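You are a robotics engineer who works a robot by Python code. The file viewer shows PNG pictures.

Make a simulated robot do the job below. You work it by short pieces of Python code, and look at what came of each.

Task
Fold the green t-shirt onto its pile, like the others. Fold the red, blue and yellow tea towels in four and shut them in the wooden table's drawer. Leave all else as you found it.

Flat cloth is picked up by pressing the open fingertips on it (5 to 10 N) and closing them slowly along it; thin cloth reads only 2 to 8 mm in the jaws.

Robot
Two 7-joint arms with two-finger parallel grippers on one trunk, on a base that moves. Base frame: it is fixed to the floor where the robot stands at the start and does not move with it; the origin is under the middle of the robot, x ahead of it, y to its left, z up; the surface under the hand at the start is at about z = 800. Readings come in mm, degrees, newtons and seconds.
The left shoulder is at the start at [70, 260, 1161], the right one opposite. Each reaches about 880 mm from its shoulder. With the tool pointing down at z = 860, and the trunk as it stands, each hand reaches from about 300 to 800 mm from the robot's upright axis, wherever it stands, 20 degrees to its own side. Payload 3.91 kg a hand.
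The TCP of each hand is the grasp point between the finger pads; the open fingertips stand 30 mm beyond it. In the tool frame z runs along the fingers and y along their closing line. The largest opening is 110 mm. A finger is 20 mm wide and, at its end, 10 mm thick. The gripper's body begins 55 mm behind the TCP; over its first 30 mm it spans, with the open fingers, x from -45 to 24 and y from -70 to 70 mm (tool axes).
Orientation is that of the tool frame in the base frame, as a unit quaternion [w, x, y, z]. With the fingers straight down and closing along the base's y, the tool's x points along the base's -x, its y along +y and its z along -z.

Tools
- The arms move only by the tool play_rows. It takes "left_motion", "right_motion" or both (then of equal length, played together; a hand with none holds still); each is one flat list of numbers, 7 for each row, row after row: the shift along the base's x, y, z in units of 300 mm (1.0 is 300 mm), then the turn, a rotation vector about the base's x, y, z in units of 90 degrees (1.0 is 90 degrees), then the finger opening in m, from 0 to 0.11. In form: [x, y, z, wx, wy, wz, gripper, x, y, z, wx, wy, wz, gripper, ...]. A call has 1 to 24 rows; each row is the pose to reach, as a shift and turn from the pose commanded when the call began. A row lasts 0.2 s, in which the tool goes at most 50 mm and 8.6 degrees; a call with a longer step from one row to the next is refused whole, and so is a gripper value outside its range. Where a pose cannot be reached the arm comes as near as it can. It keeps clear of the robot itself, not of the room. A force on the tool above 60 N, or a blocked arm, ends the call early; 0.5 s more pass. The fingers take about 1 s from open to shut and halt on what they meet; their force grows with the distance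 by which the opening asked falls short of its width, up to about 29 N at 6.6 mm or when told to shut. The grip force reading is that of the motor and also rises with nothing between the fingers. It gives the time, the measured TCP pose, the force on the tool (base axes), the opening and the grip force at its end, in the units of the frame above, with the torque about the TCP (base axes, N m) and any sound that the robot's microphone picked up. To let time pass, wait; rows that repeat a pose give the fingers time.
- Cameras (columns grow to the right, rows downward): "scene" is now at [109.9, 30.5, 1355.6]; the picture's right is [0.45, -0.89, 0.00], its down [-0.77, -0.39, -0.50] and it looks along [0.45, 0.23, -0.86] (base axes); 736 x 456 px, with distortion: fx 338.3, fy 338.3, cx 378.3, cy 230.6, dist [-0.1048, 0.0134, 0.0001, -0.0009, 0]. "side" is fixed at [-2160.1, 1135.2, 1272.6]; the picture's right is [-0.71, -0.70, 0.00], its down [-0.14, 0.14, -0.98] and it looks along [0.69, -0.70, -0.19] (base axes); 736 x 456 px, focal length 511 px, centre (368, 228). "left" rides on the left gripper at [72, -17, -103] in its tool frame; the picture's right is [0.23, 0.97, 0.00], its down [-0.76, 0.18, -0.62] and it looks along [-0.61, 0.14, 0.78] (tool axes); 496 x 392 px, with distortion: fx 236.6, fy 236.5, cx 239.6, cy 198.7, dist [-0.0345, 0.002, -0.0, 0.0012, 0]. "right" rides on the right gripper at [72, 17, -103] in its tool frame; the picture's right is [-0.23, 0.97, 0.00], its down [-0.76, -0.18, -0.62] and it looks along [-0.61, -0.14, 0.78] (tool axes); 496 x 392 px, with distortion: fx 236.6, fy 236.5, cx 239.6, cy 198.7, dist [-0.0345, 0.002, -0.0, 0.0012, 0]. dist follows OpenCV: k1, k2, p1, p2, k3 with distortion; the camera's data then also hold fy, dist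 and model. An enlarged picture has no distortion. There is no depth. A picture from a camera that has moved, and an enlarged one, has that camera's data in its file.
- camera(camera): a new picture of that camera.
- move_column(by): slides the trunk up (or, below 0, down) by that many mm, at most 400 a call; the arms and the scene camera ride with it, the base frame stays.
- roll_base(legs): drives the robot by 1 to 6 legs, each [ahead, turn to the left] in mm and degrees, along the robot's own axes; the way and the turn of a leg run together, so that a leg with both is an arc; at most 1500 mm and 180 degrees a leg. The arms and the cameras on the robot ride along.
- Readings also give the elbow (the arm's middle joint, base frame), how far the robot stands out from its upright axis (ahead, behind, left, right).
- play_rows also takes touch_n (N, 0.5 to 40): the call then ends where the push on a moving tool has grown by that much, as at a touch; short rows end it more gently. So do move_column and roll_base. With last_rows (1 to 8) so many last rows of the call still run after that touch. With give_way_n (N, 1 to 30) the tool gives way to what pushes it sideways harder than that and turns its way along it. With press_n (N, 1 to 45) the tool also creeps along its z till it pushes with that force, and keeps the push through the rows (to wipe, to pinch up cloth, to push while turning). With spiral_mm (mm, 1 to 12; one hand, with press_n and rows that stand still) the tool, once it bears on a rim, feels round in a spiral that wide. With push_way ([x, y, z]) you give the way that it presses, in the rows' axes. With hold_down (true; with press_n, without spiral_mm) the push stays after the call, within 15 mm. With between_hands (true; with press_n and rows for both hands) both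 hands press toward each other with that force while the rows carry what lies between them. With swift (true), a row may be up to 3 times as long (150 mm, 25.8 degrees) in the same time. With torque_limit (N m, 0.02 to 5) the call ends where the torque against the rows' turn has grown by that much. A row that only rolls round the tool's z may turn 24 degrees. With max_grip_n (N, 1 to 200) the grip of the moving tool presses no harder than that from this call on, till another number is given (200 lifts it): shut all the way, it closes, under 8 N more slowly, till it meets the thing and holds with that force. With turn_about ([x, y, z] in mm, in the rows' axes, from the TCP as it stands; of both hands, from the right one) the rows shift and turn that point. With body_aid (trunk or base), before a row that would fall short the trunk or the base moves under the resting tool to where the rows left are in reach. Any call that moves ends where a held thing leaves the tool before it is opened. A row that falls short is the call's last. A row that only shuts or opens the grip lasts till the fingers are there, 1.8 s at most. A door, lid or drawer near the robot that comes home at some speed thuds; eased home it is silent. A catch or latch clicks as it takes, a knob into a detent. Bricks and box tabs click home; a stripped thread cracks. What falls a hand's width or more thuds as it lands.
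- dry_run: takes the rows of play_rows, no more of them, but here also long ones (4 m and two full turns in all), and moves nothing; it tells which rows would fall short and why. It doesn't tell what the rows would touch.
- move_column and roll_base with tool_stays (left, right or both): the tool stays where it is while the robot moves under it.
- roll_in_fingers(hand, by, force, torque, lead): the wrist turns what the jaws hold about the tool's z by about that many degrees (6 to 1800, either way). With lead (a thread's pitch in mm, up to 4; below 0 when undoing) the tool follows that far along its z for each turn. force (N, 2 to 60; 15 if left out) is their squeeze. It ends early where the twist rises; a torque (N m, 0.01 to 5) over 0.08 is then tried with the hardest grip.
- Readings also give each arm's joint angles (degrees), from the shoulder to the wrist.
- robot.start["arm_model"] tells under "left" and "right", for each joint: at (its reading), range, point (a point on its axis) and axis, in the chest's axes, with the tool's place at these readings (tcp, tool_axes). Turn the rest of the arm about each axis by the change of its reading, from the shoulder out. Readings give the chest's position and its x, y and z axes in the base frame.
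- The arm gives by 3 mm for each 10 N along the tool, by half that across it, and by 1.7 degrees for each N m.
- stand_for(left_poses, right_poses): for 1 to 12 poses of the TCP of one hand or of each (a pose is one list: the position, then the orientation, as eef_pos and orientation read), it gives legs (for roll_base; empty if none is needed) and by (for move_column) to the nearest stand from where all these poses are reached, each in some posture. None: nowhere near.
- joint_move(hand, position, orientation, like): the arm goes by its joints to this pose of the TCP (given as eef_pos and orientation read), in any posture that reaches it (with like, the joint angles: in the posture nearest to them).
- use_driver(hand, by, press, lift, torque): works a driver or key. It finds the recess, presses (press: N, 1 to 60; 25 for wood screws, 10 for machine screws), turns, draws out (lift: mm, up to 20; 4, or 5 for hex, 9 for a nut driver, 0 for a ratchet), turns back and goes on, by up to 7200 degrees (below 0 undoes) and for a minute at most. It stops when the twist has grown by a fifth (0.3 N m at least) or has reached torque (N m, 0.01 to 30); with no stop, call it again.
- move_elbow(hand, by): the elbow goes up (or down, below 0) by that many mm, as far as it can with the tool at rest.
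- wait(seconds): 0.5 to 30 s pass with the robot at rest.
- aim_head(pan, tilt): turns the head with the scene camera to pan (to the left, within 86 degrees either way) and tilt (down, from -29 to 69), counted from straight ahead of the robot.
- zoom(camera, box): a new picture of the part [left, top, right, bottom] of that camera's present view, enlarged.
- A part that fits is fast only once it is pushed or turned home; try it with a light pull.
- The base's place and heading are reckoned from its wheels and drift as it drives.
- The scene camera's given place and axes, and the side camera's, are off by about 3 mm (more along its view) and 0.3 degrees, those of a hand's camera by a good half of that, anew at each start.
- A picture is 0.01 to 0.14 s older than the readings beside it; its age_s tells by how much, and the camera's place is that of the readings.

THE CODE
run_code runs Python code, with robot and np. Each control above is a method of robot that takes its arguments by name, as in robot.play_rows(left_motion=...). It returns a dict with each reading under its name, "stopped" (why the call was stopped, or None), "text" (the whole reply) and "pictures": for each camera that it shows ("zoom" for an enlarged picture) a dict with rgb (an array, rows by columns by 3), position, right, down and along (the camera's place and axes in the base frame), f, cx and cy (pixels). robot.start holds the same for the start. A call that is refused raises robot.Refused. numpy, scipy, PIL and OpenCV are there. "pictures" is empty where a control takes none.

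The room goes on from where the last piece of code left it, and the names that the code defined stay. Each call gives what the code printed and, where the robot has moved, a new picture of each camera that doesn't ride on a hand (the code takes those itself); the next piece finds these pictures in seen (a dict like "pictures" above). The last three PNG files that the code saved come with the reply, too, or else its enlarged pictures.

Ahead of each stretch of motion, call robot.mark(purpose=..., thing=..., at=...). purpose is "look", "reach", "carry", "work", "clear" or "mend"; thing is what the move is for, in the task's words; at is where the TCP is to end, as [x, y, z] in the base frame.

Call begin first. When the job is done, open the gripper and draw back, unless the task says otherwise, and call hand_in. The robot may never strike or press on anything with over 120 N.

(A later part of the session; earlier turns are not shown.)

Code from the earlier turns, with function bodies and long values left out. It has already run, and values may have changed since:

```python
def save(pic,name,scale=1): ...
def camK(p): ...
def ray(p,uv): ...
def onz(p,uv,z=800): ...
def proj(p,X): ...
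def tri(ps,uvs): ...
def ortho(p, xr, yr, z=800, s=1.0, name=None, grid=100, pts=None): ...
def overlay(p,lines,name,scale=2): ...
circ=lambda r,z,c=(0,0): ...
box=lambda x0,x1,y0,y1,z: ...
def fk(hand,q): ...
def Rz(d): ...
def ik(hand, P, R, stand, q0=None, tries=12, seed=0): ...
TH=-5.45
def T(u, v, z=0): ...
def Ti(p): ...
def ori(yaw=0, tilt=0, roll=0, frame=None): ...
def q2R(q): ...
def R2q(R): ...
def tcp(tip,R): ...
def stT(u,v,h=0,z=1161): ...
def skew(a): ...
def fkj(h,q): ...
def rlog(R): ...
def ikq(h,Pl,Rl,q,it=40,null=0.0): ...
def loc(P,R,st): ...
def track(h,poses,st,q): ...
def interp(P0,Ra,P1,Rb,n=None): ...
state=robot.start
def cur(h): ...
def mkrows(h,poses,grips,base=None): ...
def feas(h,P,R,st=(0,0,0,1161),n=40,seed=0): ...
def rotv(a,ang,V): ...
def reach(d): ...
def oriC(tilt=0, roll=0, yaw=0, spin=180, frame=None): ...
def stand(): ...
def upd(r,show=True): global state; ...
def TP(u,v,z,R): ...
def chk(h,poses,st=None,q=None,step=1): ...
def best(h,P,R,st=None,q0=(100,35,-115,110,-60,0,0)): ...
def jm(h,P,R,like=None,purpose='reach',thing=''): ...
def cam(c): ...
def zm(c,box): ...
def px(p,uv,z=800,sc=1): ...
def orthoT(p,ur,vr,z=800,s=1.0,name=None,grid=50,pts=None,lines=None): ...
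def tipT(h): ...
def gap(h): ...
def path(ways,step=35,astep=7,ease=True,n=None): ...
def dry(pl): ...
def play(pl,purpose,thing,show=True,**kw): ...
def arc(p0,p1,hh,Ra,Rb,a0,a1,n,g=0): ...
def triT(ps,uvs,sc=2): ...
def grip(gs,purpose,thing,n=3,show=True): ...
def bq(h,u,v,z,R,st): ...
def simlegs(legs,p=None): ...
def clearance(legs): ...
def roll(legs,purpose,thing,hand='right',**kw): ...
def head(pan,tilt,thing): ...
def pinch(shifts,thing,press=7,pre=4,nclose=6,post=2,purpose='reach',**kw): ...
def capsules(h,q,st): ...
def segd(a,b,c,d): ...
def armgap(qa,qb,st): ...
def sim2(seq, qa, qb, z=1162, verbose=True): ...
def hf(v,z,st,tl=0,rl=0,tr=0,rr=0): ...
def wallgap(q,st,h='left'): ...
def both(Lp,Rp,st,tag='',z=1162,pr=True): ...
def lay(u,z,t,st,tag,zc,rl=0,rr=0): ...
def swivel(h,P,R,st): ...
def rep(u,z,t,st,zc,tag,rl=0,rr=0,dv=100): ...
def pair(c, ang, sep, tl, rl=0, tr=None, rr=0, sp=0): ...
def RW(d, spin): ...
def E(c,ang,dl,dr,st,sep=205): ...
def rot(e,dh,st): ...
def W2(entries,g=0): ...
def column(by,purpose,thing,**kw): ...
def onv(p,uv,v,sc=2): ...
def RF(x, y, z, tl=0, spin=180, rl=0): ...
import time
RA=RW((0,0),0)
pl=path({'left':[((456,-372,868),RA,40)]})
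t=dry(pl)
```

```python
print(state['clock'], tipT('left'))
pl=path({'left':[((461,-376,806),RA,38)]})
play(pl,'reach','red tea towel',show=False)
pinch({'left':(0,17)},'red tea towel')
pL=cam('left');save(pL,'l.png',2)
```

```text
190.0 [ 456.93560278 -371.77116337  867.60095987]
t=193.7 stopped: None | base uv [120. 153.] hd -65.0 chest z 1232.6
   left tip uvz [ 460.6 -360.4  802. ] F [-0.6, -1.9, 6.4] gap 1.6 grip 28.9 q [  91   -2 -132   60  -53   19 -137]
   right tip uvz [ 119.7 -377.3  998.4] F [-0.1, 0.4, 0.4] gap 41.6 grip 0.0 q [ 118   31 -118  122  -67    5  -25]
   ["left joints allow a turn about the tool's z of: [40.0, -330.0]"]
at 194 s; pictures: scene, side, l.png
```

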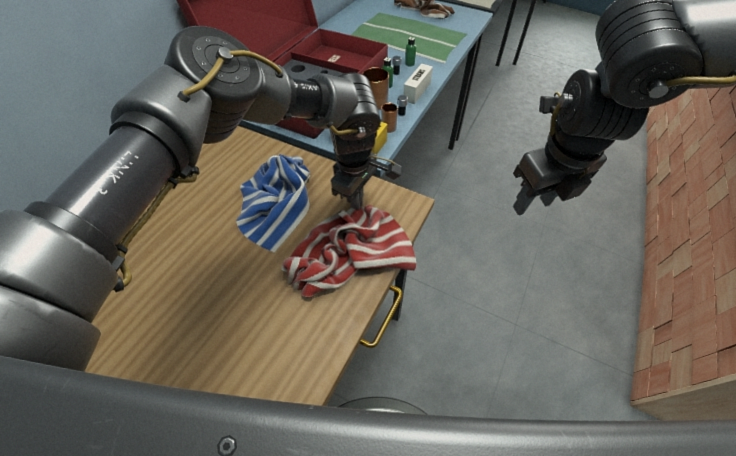

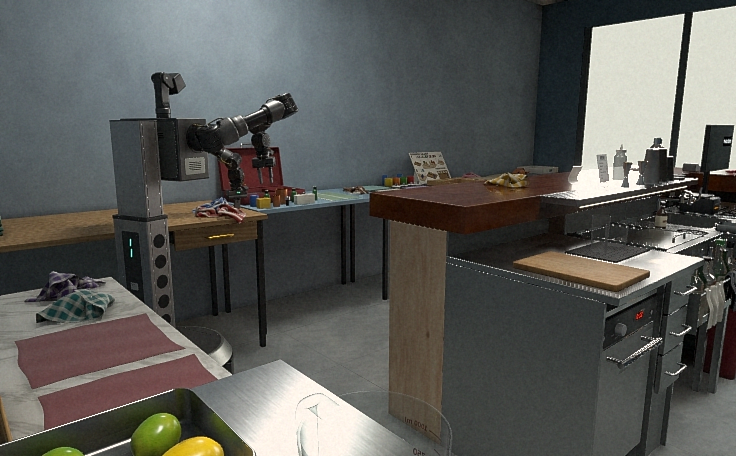

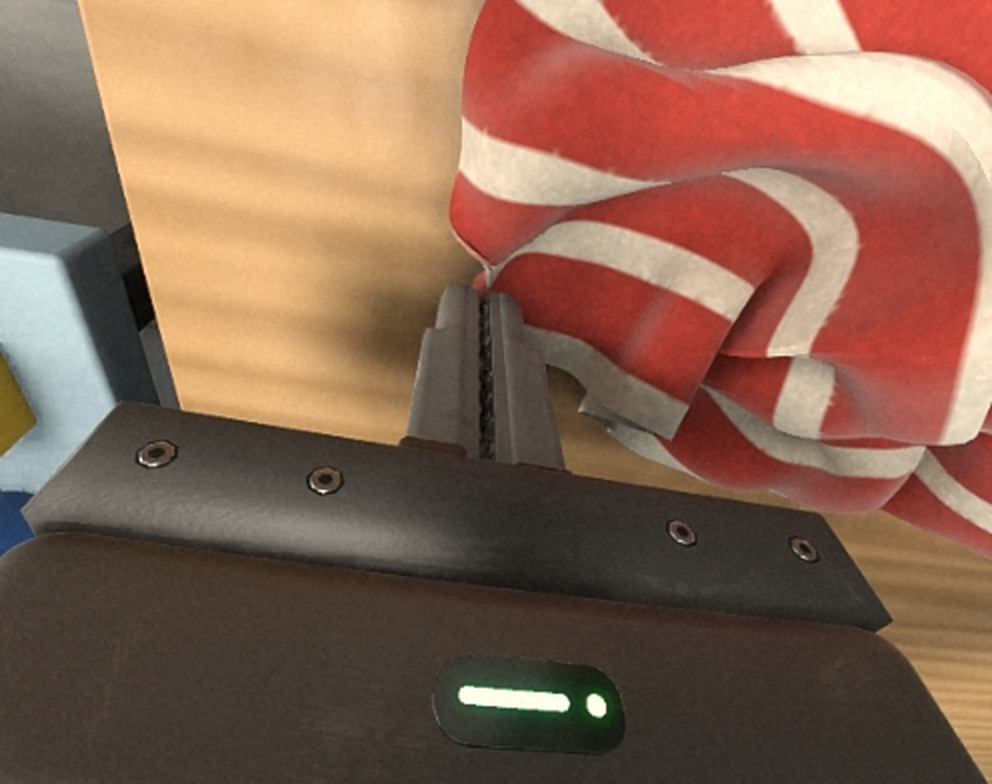

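```python
p1,R1=RF(560,70,1200,0,90,0)
pl=path({'left':[((450,-350,900),RW((0,0),5),0),(p1,R1,0)]},step=40)
t=dry(pl)
tr=track('left',pl['left'][0],stand(),np.array(state['left_joint angles']))
print(p1,[armgap(q,np.array(state['right_joint angles']),stand()) for e,q,_ in tr], np.round(tr[-1][1]))
if 'every row' in t:
    play(pl,'carry','red tea towel')
    pS=cam('scene');pR=cam('right');pL=cam('left');save(pS,'s.png',2);save(pR,'r.png',1.5)
    zs=zm('side',(150,90,330,260));save(zs,'zs.png',1.3)
```

```text
dry(13 rows): every row is in reach
[ 419.43239615 -325.54794754 1200.        ] [207, 203, 193, 180, 164, 154, 151, 153, 162, 177, 176, 177, 178] [ 134.   -1. -124.   72.  -73.   52. -112.]
t=196.9 stopped: None | base uv [120. 153.] hd -65.0 chest z 1232.8
   left tip uvz [ 419.3 -324.  1196.8] F [-0.2, -0.5, -0.7] gap 1.6 grip 28.8 q [ 135   -1 -125   73  -71   53 -111]
   right tip uvz [ 120.3 -377.5  998.3] F [0.2, 0.3, 0.3] gap 41.6 grip 0.1 q [ 118   31 -118  122  -67    5  -25]
   ["left joints allow a turn about the tool's z of: [80.0, -290.0]"]
at 198 s; pictures: scene, side, s.png, r.png, zs.png
```

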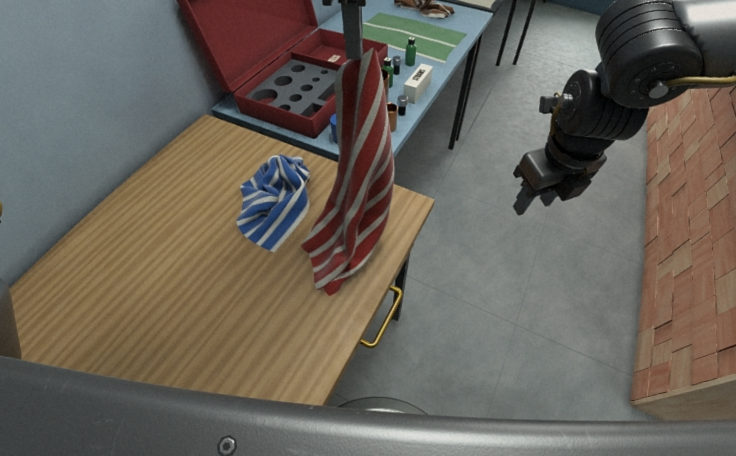

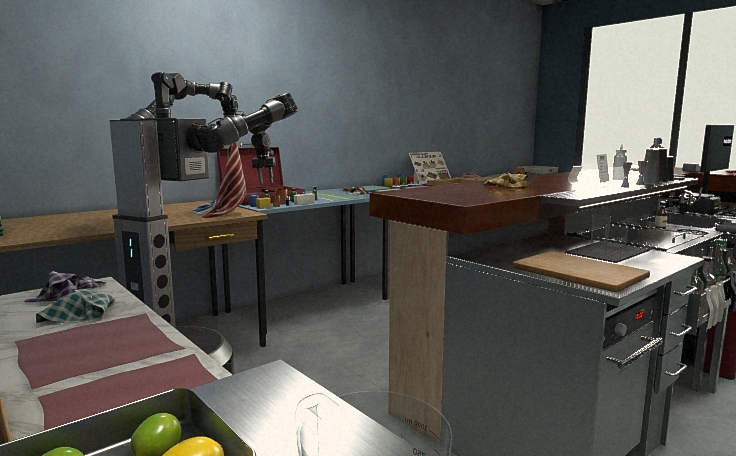

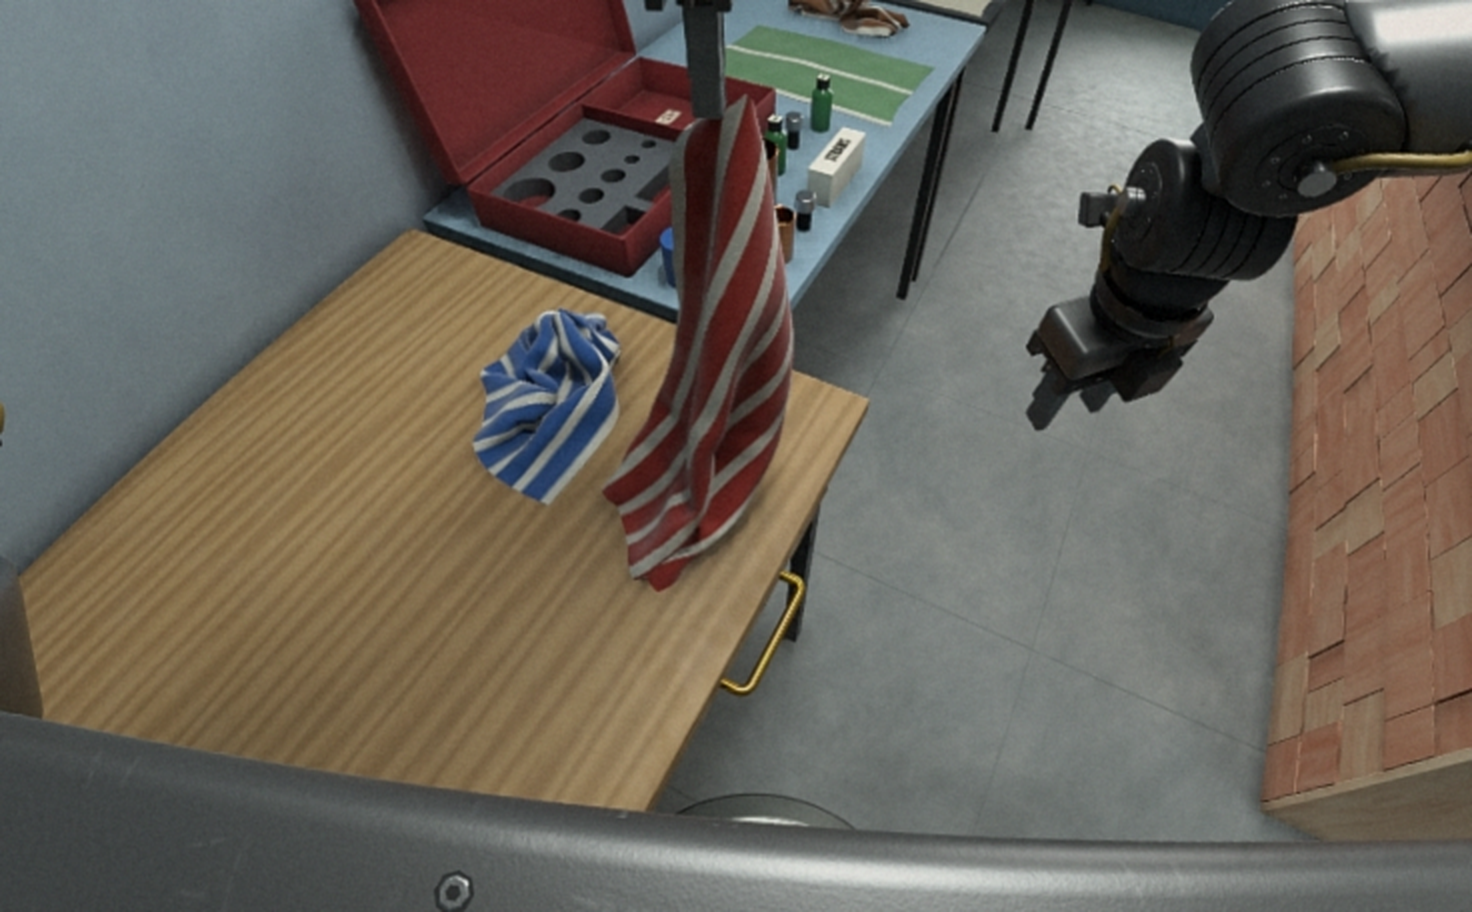

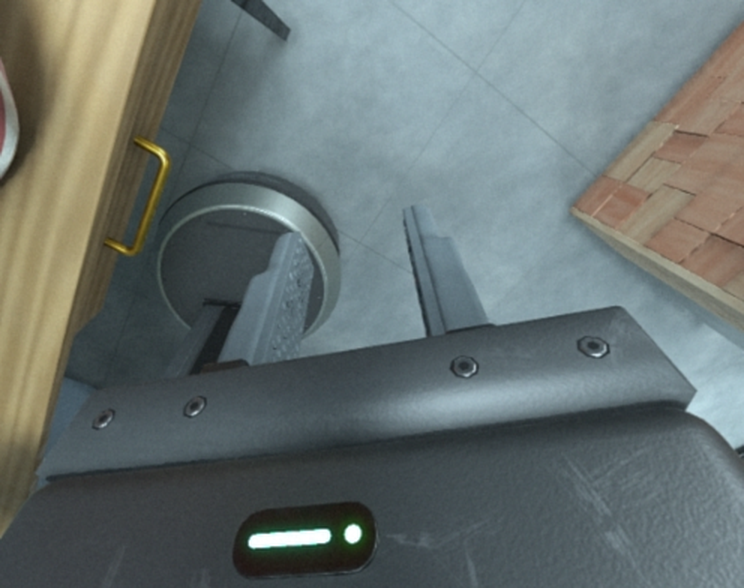

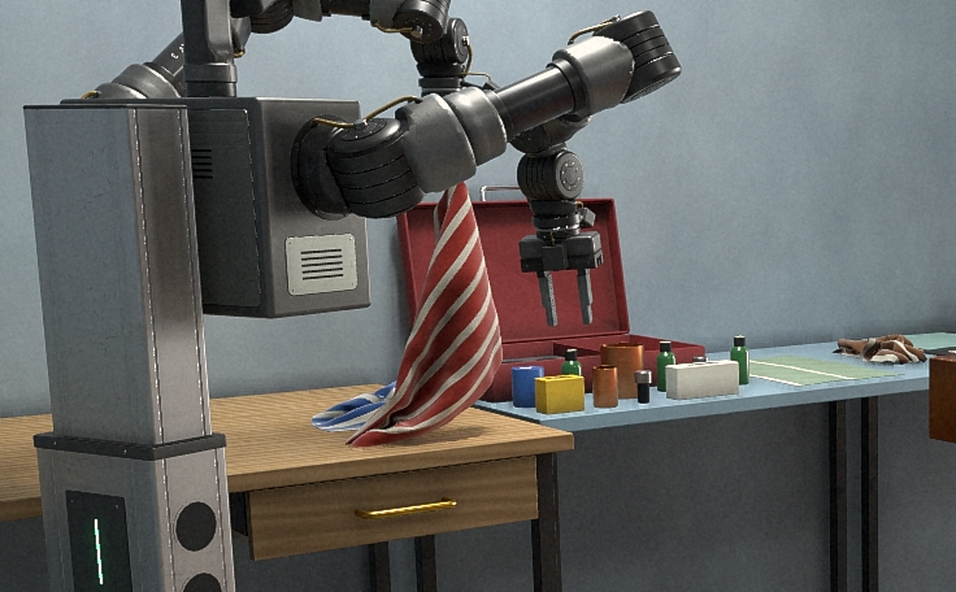

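```python
pL=cam('left');save(pL,'l.png',2)
z1=zm('scene',(270,40,450,310));save(z1,'z1.png',2)
z2=zm('side',(200,140,270,225));save(z2,'z2.png',2)
```

```text
at 200 s; pictures: l.png, z1.png, z2.png
```

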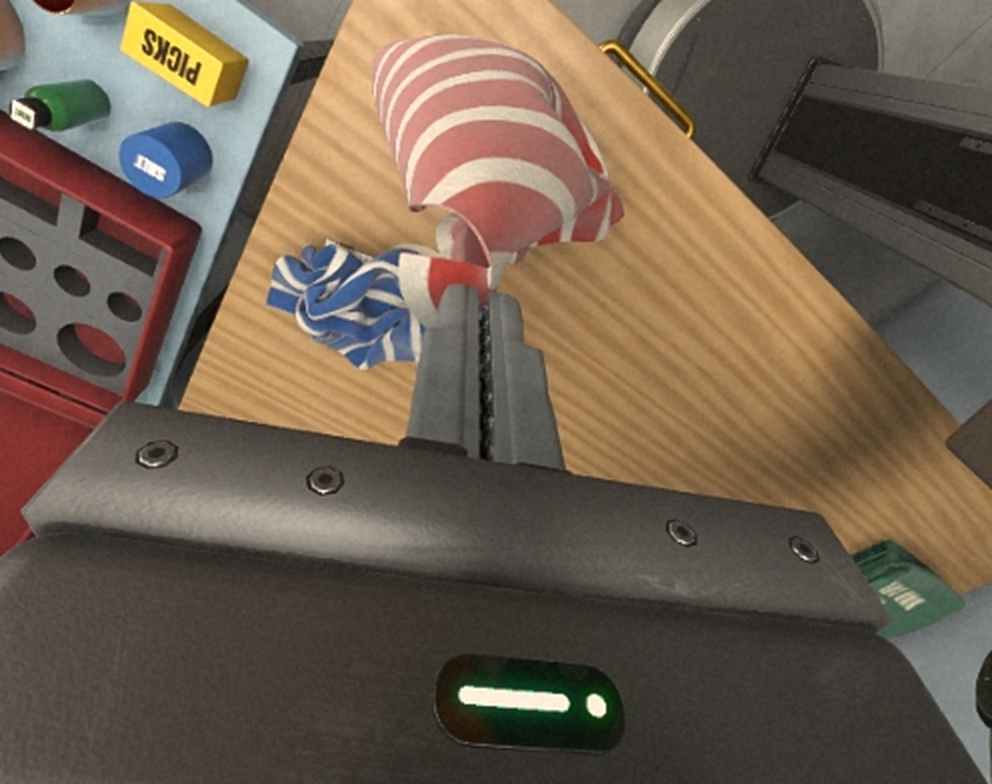

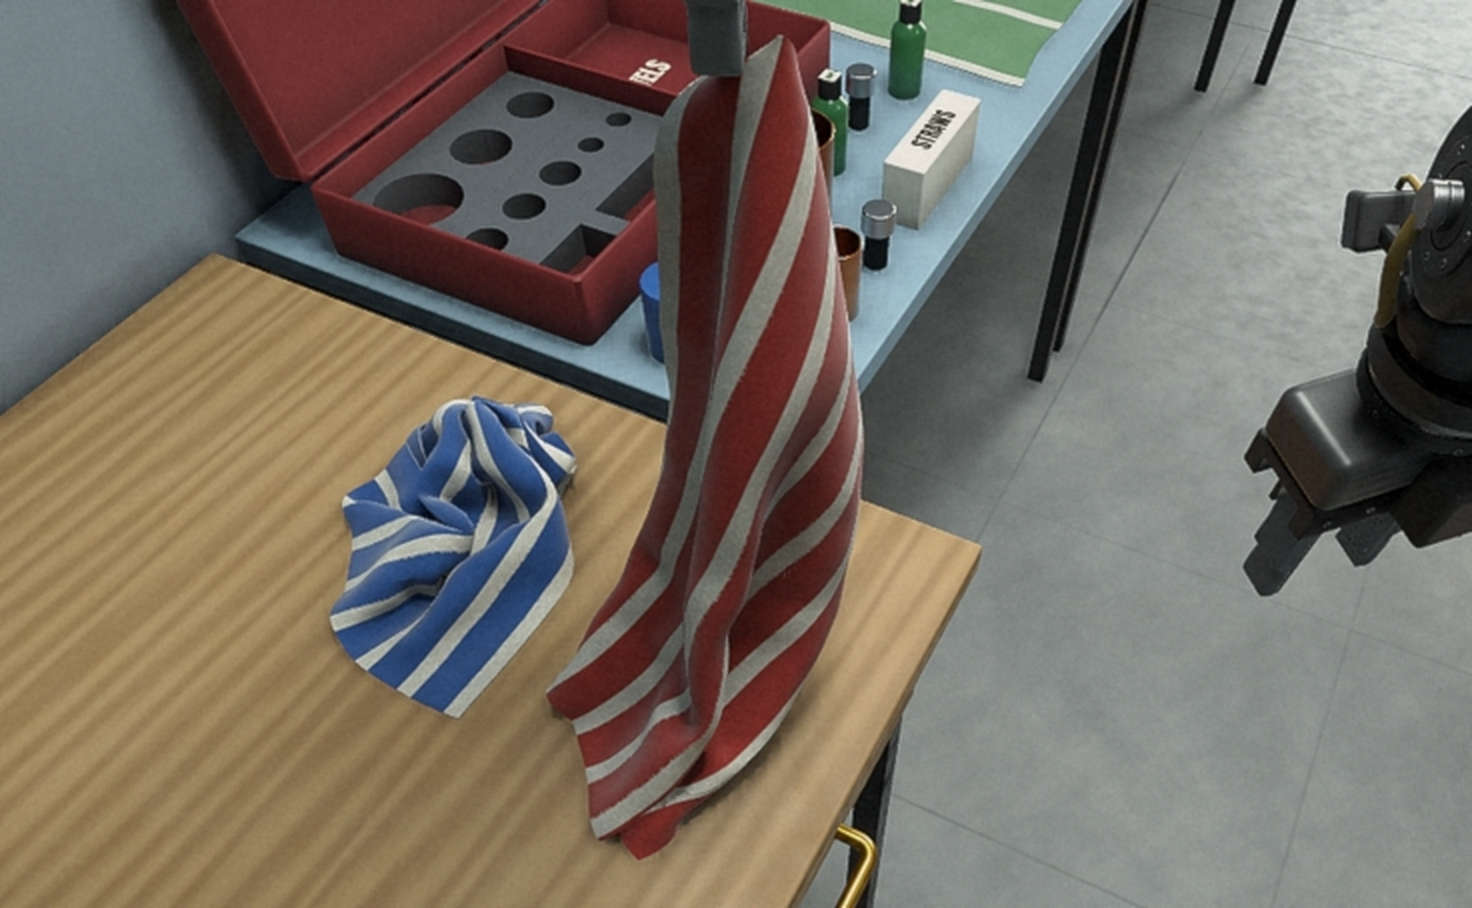

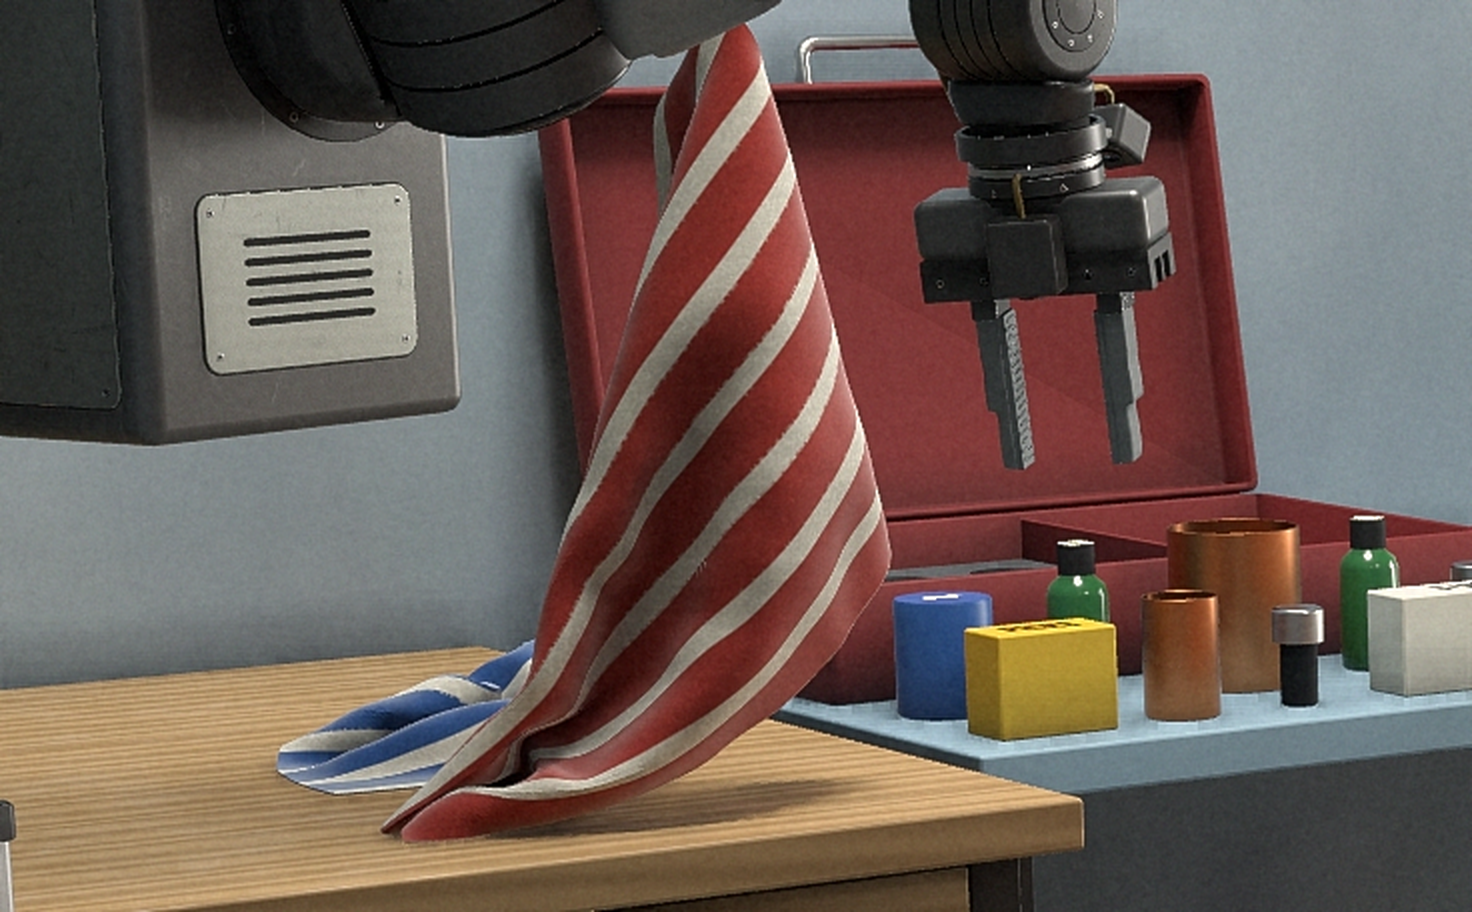

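```python
def RFy(x,y,z,tl,yaw,spin,rl=0):
    st=stand();h=st[2]-TH;c=Ti([st[0],st[1],0])
    return c+Rz(h)@np.array([x,y,z],float),oriC(tl,rl,yaw=h+yaw,spin=spin)
def showR(R):
    st=stand();M=Rz(-st[2])@R;print('x',np.round(M[:,0],2),'y',np.round(M[:,1],2),'z',np.round(M[:,2],2))
showR(cur('left')[1])
for tl,yaw in [(70,20),(70,0),(70,-30),(85,-30),(85,-60)]:
    p,R=RFy(620,60,1330,tl,yaw,0);showR(R)
    pl=path({'left':[(p,R,0)]},step=40)
    tr=track('left',pl['left'][0],stand(),np.array(state['left_joint angles']))
    print(tl,yaw,len(tr),round(max(e for e,_,_ in tr),1),np.round(tr[-1][1]))
    dry(pl)
print({k:[j['range'] for j in v['joints']] if 'joints' in v else v.keys() for k,v in robot.start['arm_model'].items()})
```

```text
x [ 0. -1.  0.] y [-1. -0.  0.] z [-0. -0. -1.]
x [-0.32 -0.12 -0.94] y [-0.34  0.94  0.  ] z [ 0.88  0.32 -0.34]
70 20 16 0.1 [ 151.  -14. -126.   97.  -74.   -5. -151.]
dry(16 rows): every row is in reach
x [-0.34 -0.   -0.94] y [0. 1. 0.] z [ 0.94 -0.   -0.34]
70 0 18 0.1 [ 148.    3. -119.  111.  -66.  -21. -164.]
dry(18 rows): every row is in reach
x [-0.3   0.17 -0.94] y [0.5  0.87 0.  ] z [ 0.81 -0.47 -0.34]
70 -30 21 62.6 [ 161.    0. -144.  121.  -24.  -30. -169.]
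dry(21 rows): left hand would fall short: row 18, 19, 20, 21 (row 18: joint 3, 7 at its end (1 is at the shoulder); short by 6.0 mm and 6.0 degrees; another posture of the arm reaches the last pose; with body_aid the robot looks for a place from which the rows are in reach)
x [-0.08  0.04 -1.  ] y [0.5  0.87 0.  ] z [ 0.86 -0.5  -0.09]
85 -30 22 49.6 [ 156.    1. -144.  126.  -28.  -54. -169.]
dry(22 rows): left hand would fall short: row 19, 20, 21, 22 (row 19: joint 3, 7 at its end (1 is at the shoulder); short by 4.0 mm and 4.0 degrees; another posture of the arm reaches the last pose; with body_aid the robot looks for a place from which the rows are in reach)
x [-0.04  0.08 -1.  ] y [0.87 0.5  0.  ] z [ 0.5  -0.86 -0.09]
85 -60 25 148.9 [ 154.    0. -144.  128.  -23.  -62. -169.]
dry(25 rows): left hand would fall short: row 17, 18, 19, 20, 21, 22, 23, 24 (row 17: joint 3, 7 at its end (1 is at the shoulder); short by 7.0 mm and 8.0 degrees; another posture of the arm reaches the last pose; with body_aid the robot looks for a place from which the rows are in reach)
{'left': dict_keys(['at', 'range', 'point', 'axis', 'slides', 'tcp', 'tool_axes']), 'right': dict_keys(['at', 'range', 'point', 'axis', 'slides', 'tcp', 'tool_axes'])}
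at 200 s; pictures: scene, side
```

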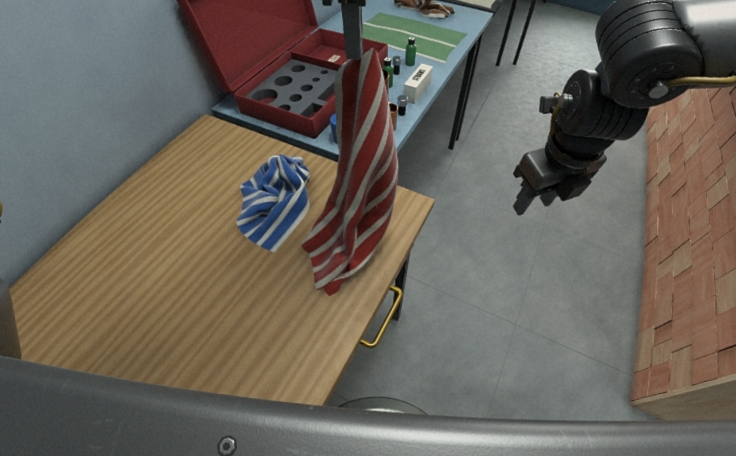

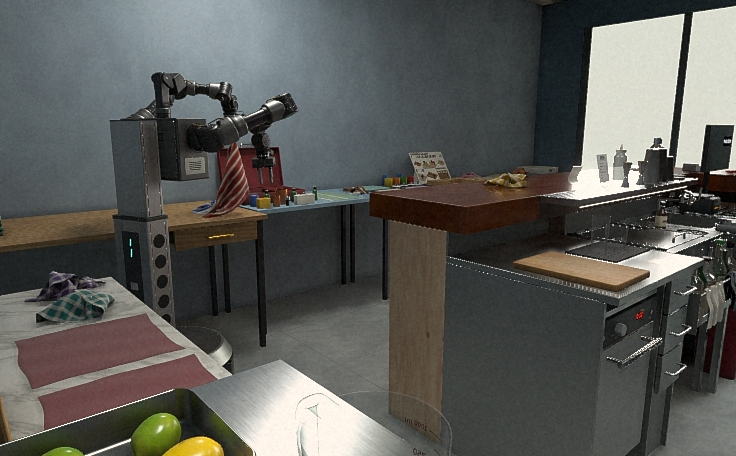

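```python
p,R=RFy(600,60,1335,78,0,0)
pl=path({'left':[(p,R,0)]},step=40)
t=robot.dry_run(left_motion=mkrows('left',*pl['left']))['text'];print(t)
if 'every row' in t:
    play(pl,'carry','red tea towel')
    time.sleep(1.5)
    pS=cam('scene');pL=cam('left');save(pS,'s.png',2);save(pL,'l.png',1.5)
    zs=zm('side',(180,100,290,230));save(zs,'zs.png',1.6)
```

```text
every row is in reach
t=204.7 stopped: None | base uv [120. 153.] hd -65.0 chest z 1232.8
   left tip uvz [ 427.4 -366.2 1334.6] F [1.4, -0.2, -0.7] gap 1.6 grip 28.9 q [ 153   -2 -124  118  -66  -29 -152]
   right tip uvz [ 119.8 -377.6  998.2] F [0.1, 0.3, 0.3] gap 41.6 grip 0.0 q [ 118   31 -118  122  -67    5  -25]
   ["left joints allow a turn about the tool's z of: [20.0, -320.0]"]
at 208 s; pictures: scene, side, s.png, l.png, zs.png
```

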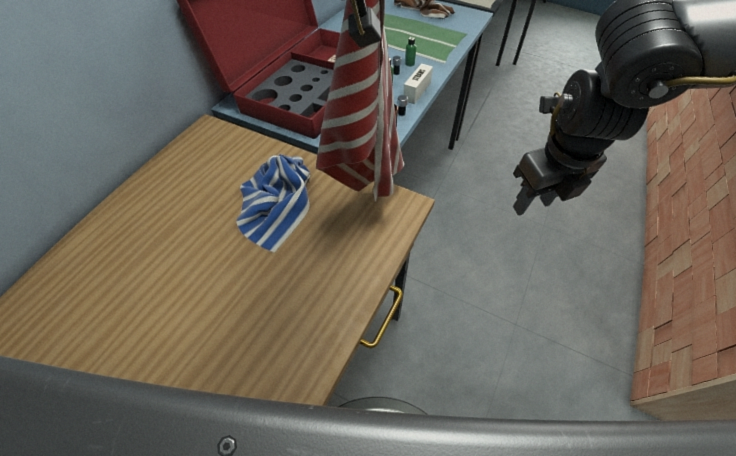

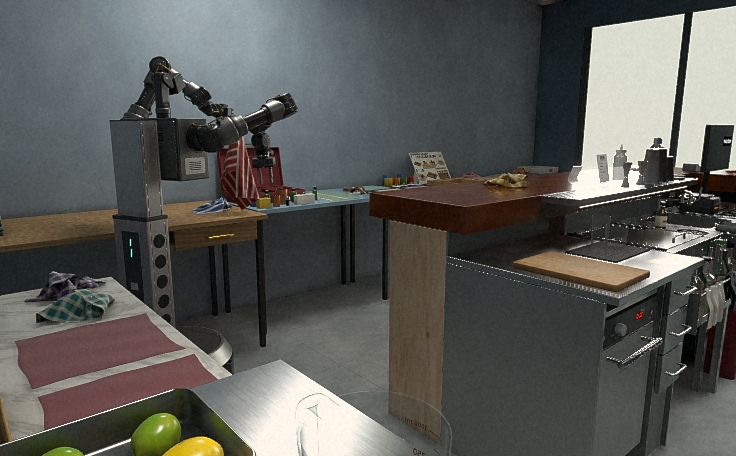

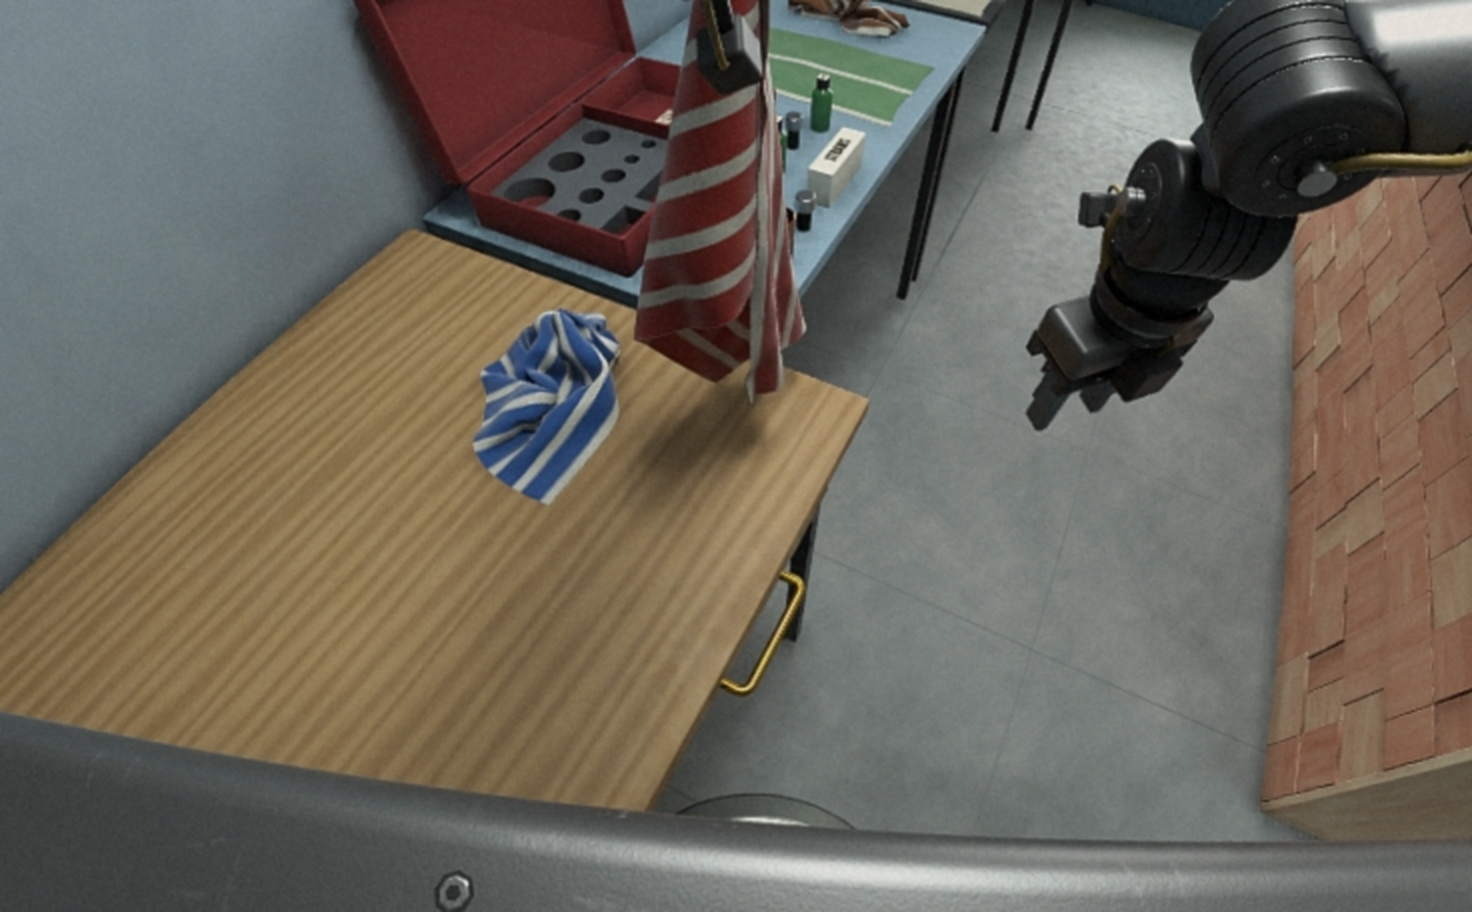

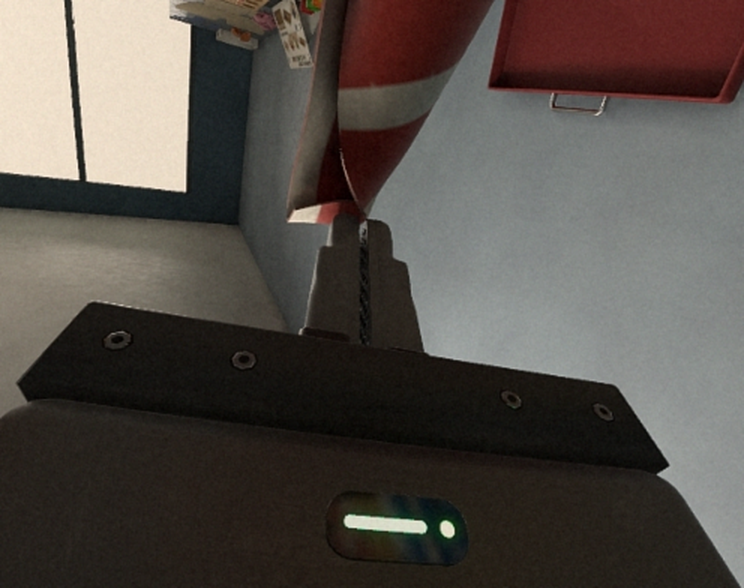

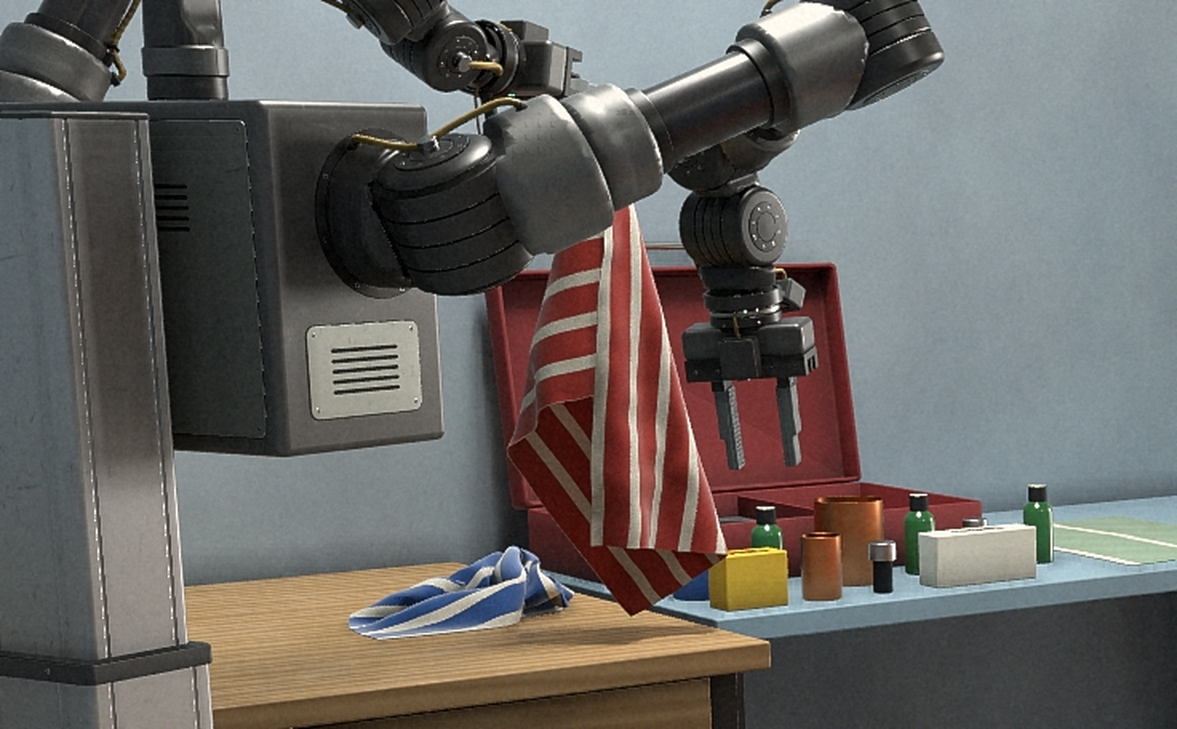

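```python
z1=zm('scene',(300,90,420,215));save(z1,'z1.png',2)
z2=zm('side',(210,160,270,215));save(z2,'z2.png',2)
```

```text
at 209 s; pictures: z1.png, z2.png
```

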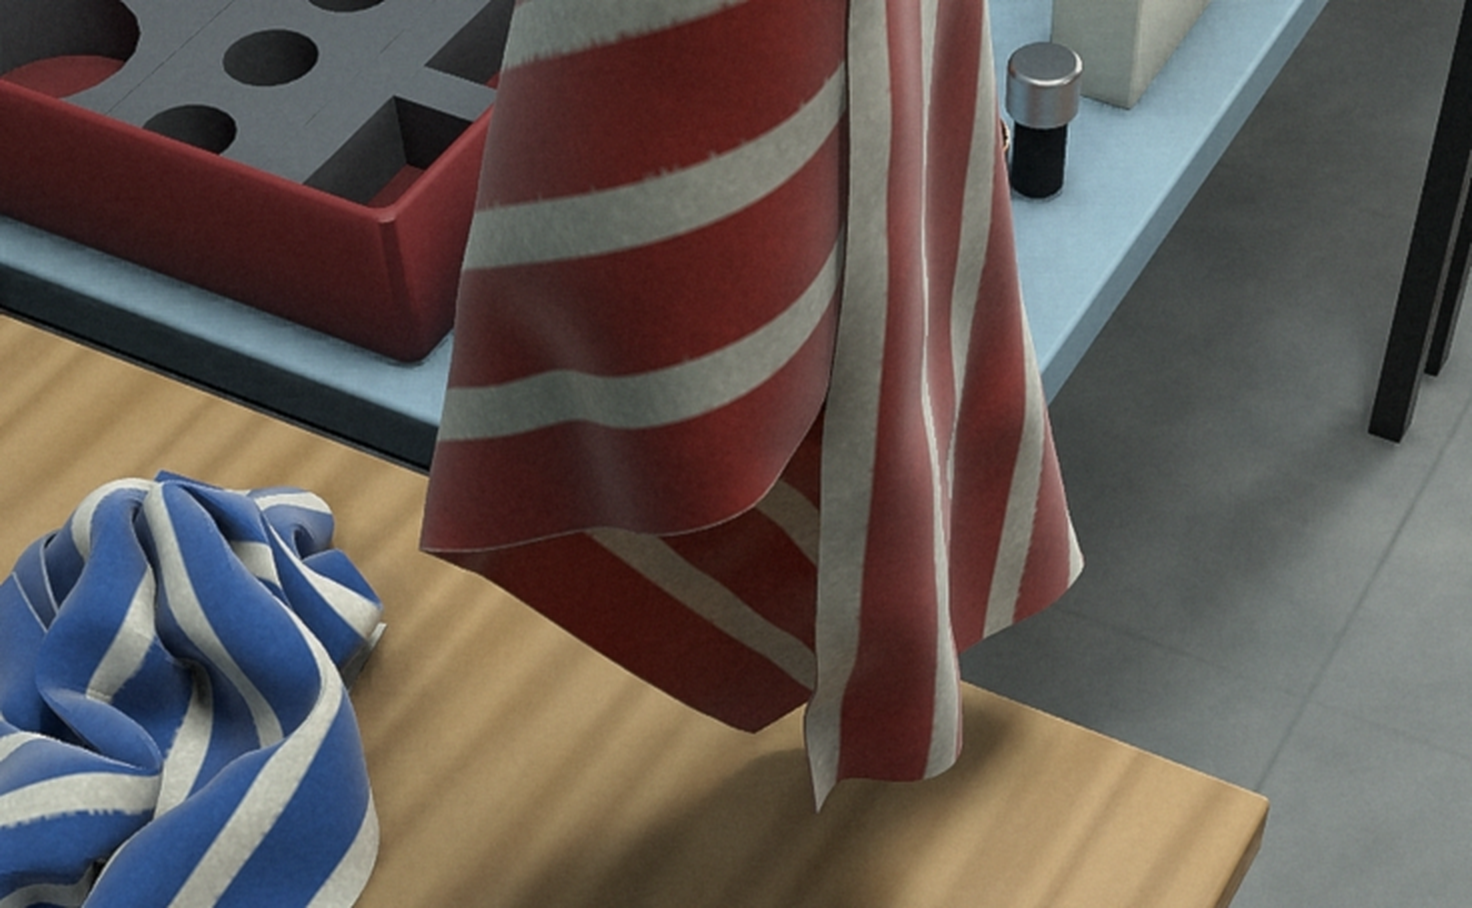

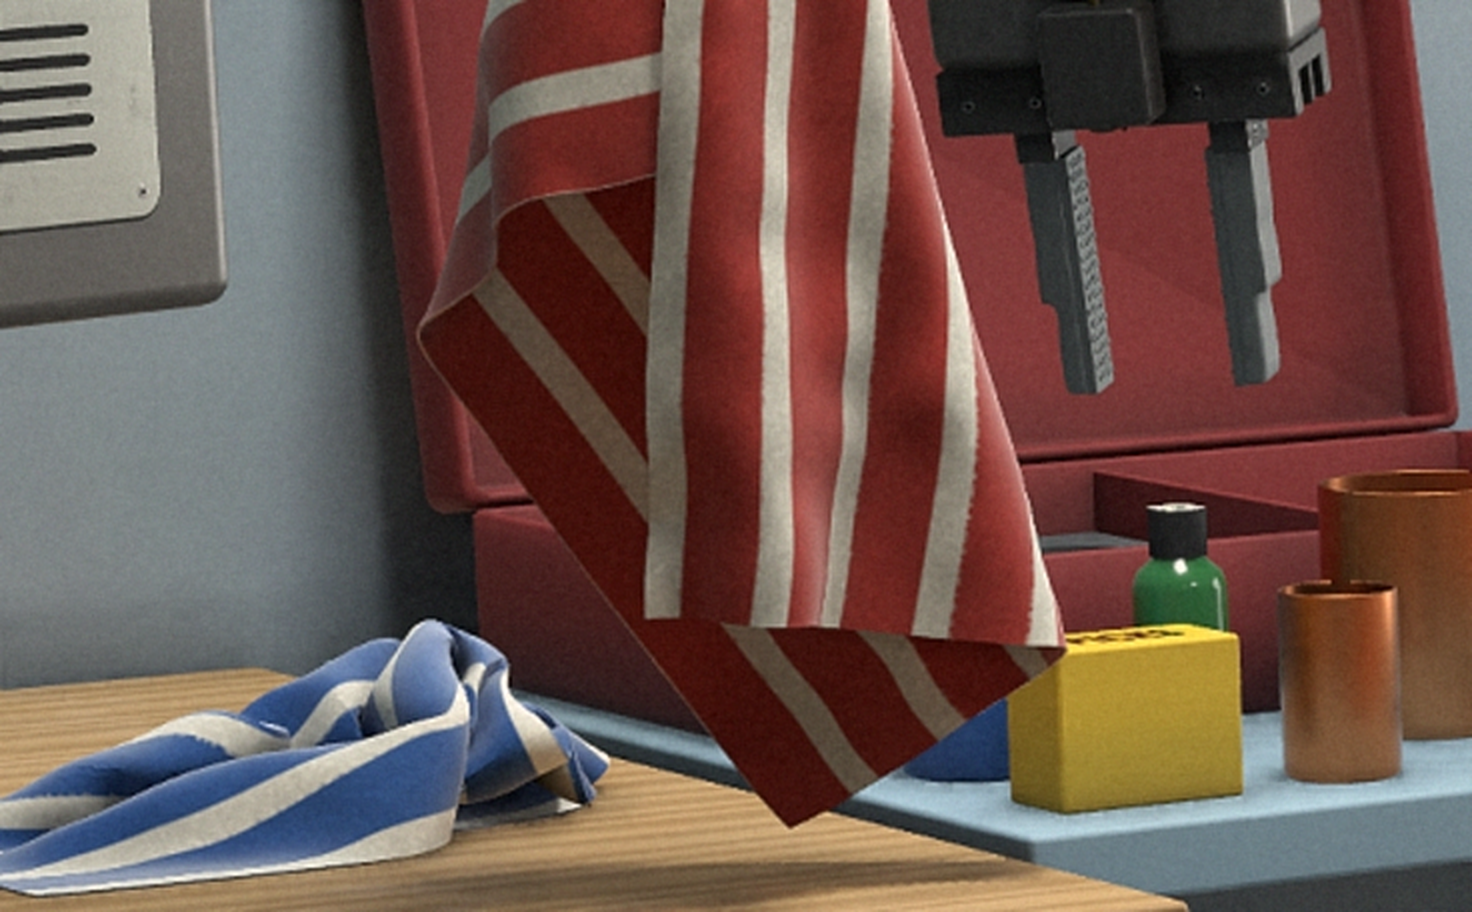

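```python
def rayp(p,uv,sc):
    uv=(np.array(uv,float)+.5)/sc-.5
    a=onz(p,[uv],0)[0];o=np.array(p['position'],float);d=a-o;return o,d/np.linalg.norm(d)
def byheight(ps,uvs,pside,uvside,sc=2,sc2=2):
    # scene ray cut at the height that the side camera gives
    o,d=rayp(ps,uvs,sc);o2,d2=rayp(pside,uvside,sc2);z=900
    for i in range(20):
        X=o+d*(z-o[2])/d[2];r=np.linalg.norm(X[:2]-o2[:2]);z=o2[2]+d2[2]/np.linalg.norm(d2[:2])*r
    return np.round(Ti(X),1)
def toR(p):
    st=stand();return np.round(Rz(-st[2])@(T(*p)-np.array([st[0],st[1],0])),1)
for n,a,b in [('D',(818,812),(645,618)),('D12',(838,778),(680,618)),('s2',(945,772),(770,625)),('s4',(1000,630),(930,637)),('C',(755,733),(790,828)),('Lfold',(422,551),(417,335)),('tablecorner',(1268,798),(1186,902))]:
    X=byheight(z1,a,z2,b);print(n,X,toR(X),triT([z1,z2],[a,b]), round(np.linalg.norm(X-tipT('left'))))
print(toR(tipT('left')),toR(tipT('right')))
```

```text
D [ 400.3 -330.   888.4] [556.   50.8 888.4] (array([ 400.4, -331.4,  887.9]), [0.9, 0.9]) 449
D12 [ 402.2 -345.1  886.9] [570.5  46.1 886.9] (array([ 402.2, -345.6,  886.7]), [0.3, 0.3]) 449
s2 [ 376.2 -363.5  885.5] [576.2  14.8 885.5] (array([ 376.3, -365.1,  884.9]), [1.0, 1.0]) 452
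s4 [ 392.9 -432.2  873.6] [645.5   1.  873.6] (array([ 393. , -433.3,  873.2]), [0.6, 0.6]) 467
C [ 474.4 -412.   798.8] [661.6  83.4 798.8] (array([ 474.8, -415.9,  797.3]), [2.5, 2.5]) 540
Lfold [ 497.2 -292.8  978.9] [563.1 154.3 978.9] (array([ 498.1, -297.3,  977.5]), [3.0, 3.0]) 370
tablecorner [ 309.8 -482.5  786.2] [656.1 -95.6 786.2] (array([ 309.7, -482.9,  786. ]), [0.3, 0.3]) 573
[ 600.3   60.1 1334.6] [ 480.8 -223.6  998.2]
at 209 s; pictures: none, as the robot has not moved
```

```python
for n,a in [('D',(818,812)),('D12',(838,778)),('s2',(945,772))]:
    print(n,toR(px(z1,[a],902 if n=='D' else 900,2)[0]))
qL=np.array(state['left_joint angles']);qR=np.array(state['right_joint angles'])
for (x,y,z) in [(560,45,915),(640,0,915),(680,0,930)]:
  for tl in (60,75,90):
    for yaw in (-30,-10,10,30):
        p,R=RFy(x,y,z,tl,yaw,180)
        e,q=best('right',*TP(*p,R),q0=qR)
        print((x,y),tl,yaw,round(e,1),np.round(q).astype(int),armgap(qL,q,stand()))
```

```text
D [545.   49.6 902. ]
D12 [559.5  45.1 900. ]
s2 [564.   14.5 900. ]
(560, 45) 60 -30 75.1 [  96  -20 -122   86  -81  -32   45] 54
(560, 45) 60 -10 37.3 [  95  -20 -125   93  -81  -45   40] 72
(560, 45) 60 10 0.3 [  94  -18 -128  102  -81  -59   36] 94
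(560, 45) 60 30 0.1 [  76   16 -110  112   -9  -66  -75] 201
(560, 45) 75 -30 110.8 [  89  -20 -124   81  -81  -48   40] 90
(560, 45) 75 -10 69.6 [  89  -20 -129   89  -81  -61   38] 104
(560, 45) 75 10 0.1 [  72    0 -109  103  -54  -97  -20] 198
(560, 45) 75 30 14.2 [  91  -20 -144  106  -81  -87   44] 115
(560, 45) 90 -30 173.2 [  89  -12 -144   85   81 -112 -101] 149
(560, 45) 90 -10 20.2 [  71   -8 -121   89  -18 -112  -40] 224
(560, 45) 90 10 0.1 [  74   -7 -125   96  -50 -109   -7] 217
(560, 45) 90 30 0.3 [  82  -15 -144   97  -79 -107   39] 172
(640, 0) 60 -30 35.5 [  91  -20 -125   69  -81  -36   34] 71
(640, 0) 60 -10 0.2 [  91  -16 -125   82  -81  -49   31] 89
(640, 0) 60 10 0.0 [  82    9 -108   98  -45  -68  -31] 164
(640, 0) 60 30 0.0 [  73   23 -102  102   -9  -50  -84] 236
(640, 0) 75 -30 0.1 [  60   -9  -87   68  -40 -110  -40] 199
(640, 0) 75 -10 23.0 [  88  -20 -134   78  -81  -60   37] 113
(640, 0) 75 10 0.1 [  90   -2 -134   97  -32  -80  -15] 183
(640, 0) 75 30 0.0 [  65   23 -110   99   33  -45 -114] 255
(640, 0) 90 -30 4.7 [  61  -20  -96   44  -68 -112   -4] 204
(640, 0) 90 -10 0.1 [  69   -6 -113   77  -51 -106  -14] 220
(640, 0) 90 10 0.1 [  84  -10 -140   88  -54  -95   13] 185
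(640, 0) 90 30 0.0 [  54   20 -108   90   53  -29 -129] 284
(680, 0) 60 -30 0.1 [  62  -11  -67   61  -56 -101  -40] 149
(680, 0) 60 -10 0.1 [  85   -9 -108   74  -77  -60    6] 101
(680, 0) 60 10 0.0 [  82   10 -106   92  -38  -62  -41] 164
(680, 0) 60 30 0.0 [  76   22 -100   95  -14  -44  -81] 232
(680, 0) 75 -30 0.1 [  65  -13  -85   56  -54 -102  -27] 169
(680, 0) 75 -10 0.5 [  87  -20 -131   70  -81  -61   31] 110
(680, 0) 75 10 0.1 [  89    3 -133   93   -8  -74  -41] 205
(680, 0) 75 30 0.0 [  67   23 -106   94   23  -41 -107] 256
(680, 0) 90 -30 0.1 [  66  -17 -104   49  -44 -104  -26] 192
(680, 0) 90 -10 0.0 [  74   -9 -117   70  -54  -97   -8] 193
(680, 0) 90 10 8.1 [  88  -12 -144   84  -43  -87    7] 165
(680, 0) 90 30 0.0 [  60   19 -109   84   48  -29 -120] 281
at 209 s; pictures: none, as the robot has not moved
```

```python
pL_,RL_=RFy(640,50,1350,48,0,42)
pR_,RR_=RFy(520,-110,935,72,30,180)
pl=path({'left':[(pL_,RL_,0)],'right':[(pR_,RR_,50)]},step=40)
trL=track('left',pl['left'][0],stand(),qL);trR=track('right',pl['right'][0],stand(),qR)
print(np.round(trL[-1][1]),np.round(trR[-1][1]),min(armgap(a[1],b[1],stand()) for a,b in zip(trL,trR)),pR_,np.round(Ti(trR[-1][2])))
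t=dry(pl)
if 'every row' in t:
    play(pl,'reach','red tea towel')
    time.sleep(2)
    pS=cam('scene');pR=cam('right');save(pR,'r.png',2)
    z1=zm('scene',(300,90,420,215));save(z1,'z1.png',2)
    z2=zm('side',(210,160,270,215));save(z2,'z2.png',2)
```

```text
[ 145.    3. -113.   84.  -68.    9. -147.] [  31.   43.  -73.  129.   25.  -47. -143.] 170 [ 239.35758396 -365.20979338  935.        ] [-236. -265.  984.]
dry(12 rows): every row is in reach
t=212.3 stopped: None | base uv [120. 153.] hd -65.0 chest z 1232.8
   left tip uvz [ 435.1 -406.3 1349.4] F [0.6, 0.1, -0.9] gap 1.6 grip 28.8 q [ 146    2 -116   84  -66   11 -146]
   right tip uvz [ 238.9 -365.3  934.8] F [0.0, 0.4, 0.2] gap 50.8 grip 0.1 q [  38   44  -83  129   32  -47 -142]
   ["left joints allow a turn about the tool's z of: [40.0, -320.0]", "right joints allow a turn about the tool's z of: [310.0, -30.0]"]
at 213 s; pictures: scene, side, r.png, z1.png, z2.png
```

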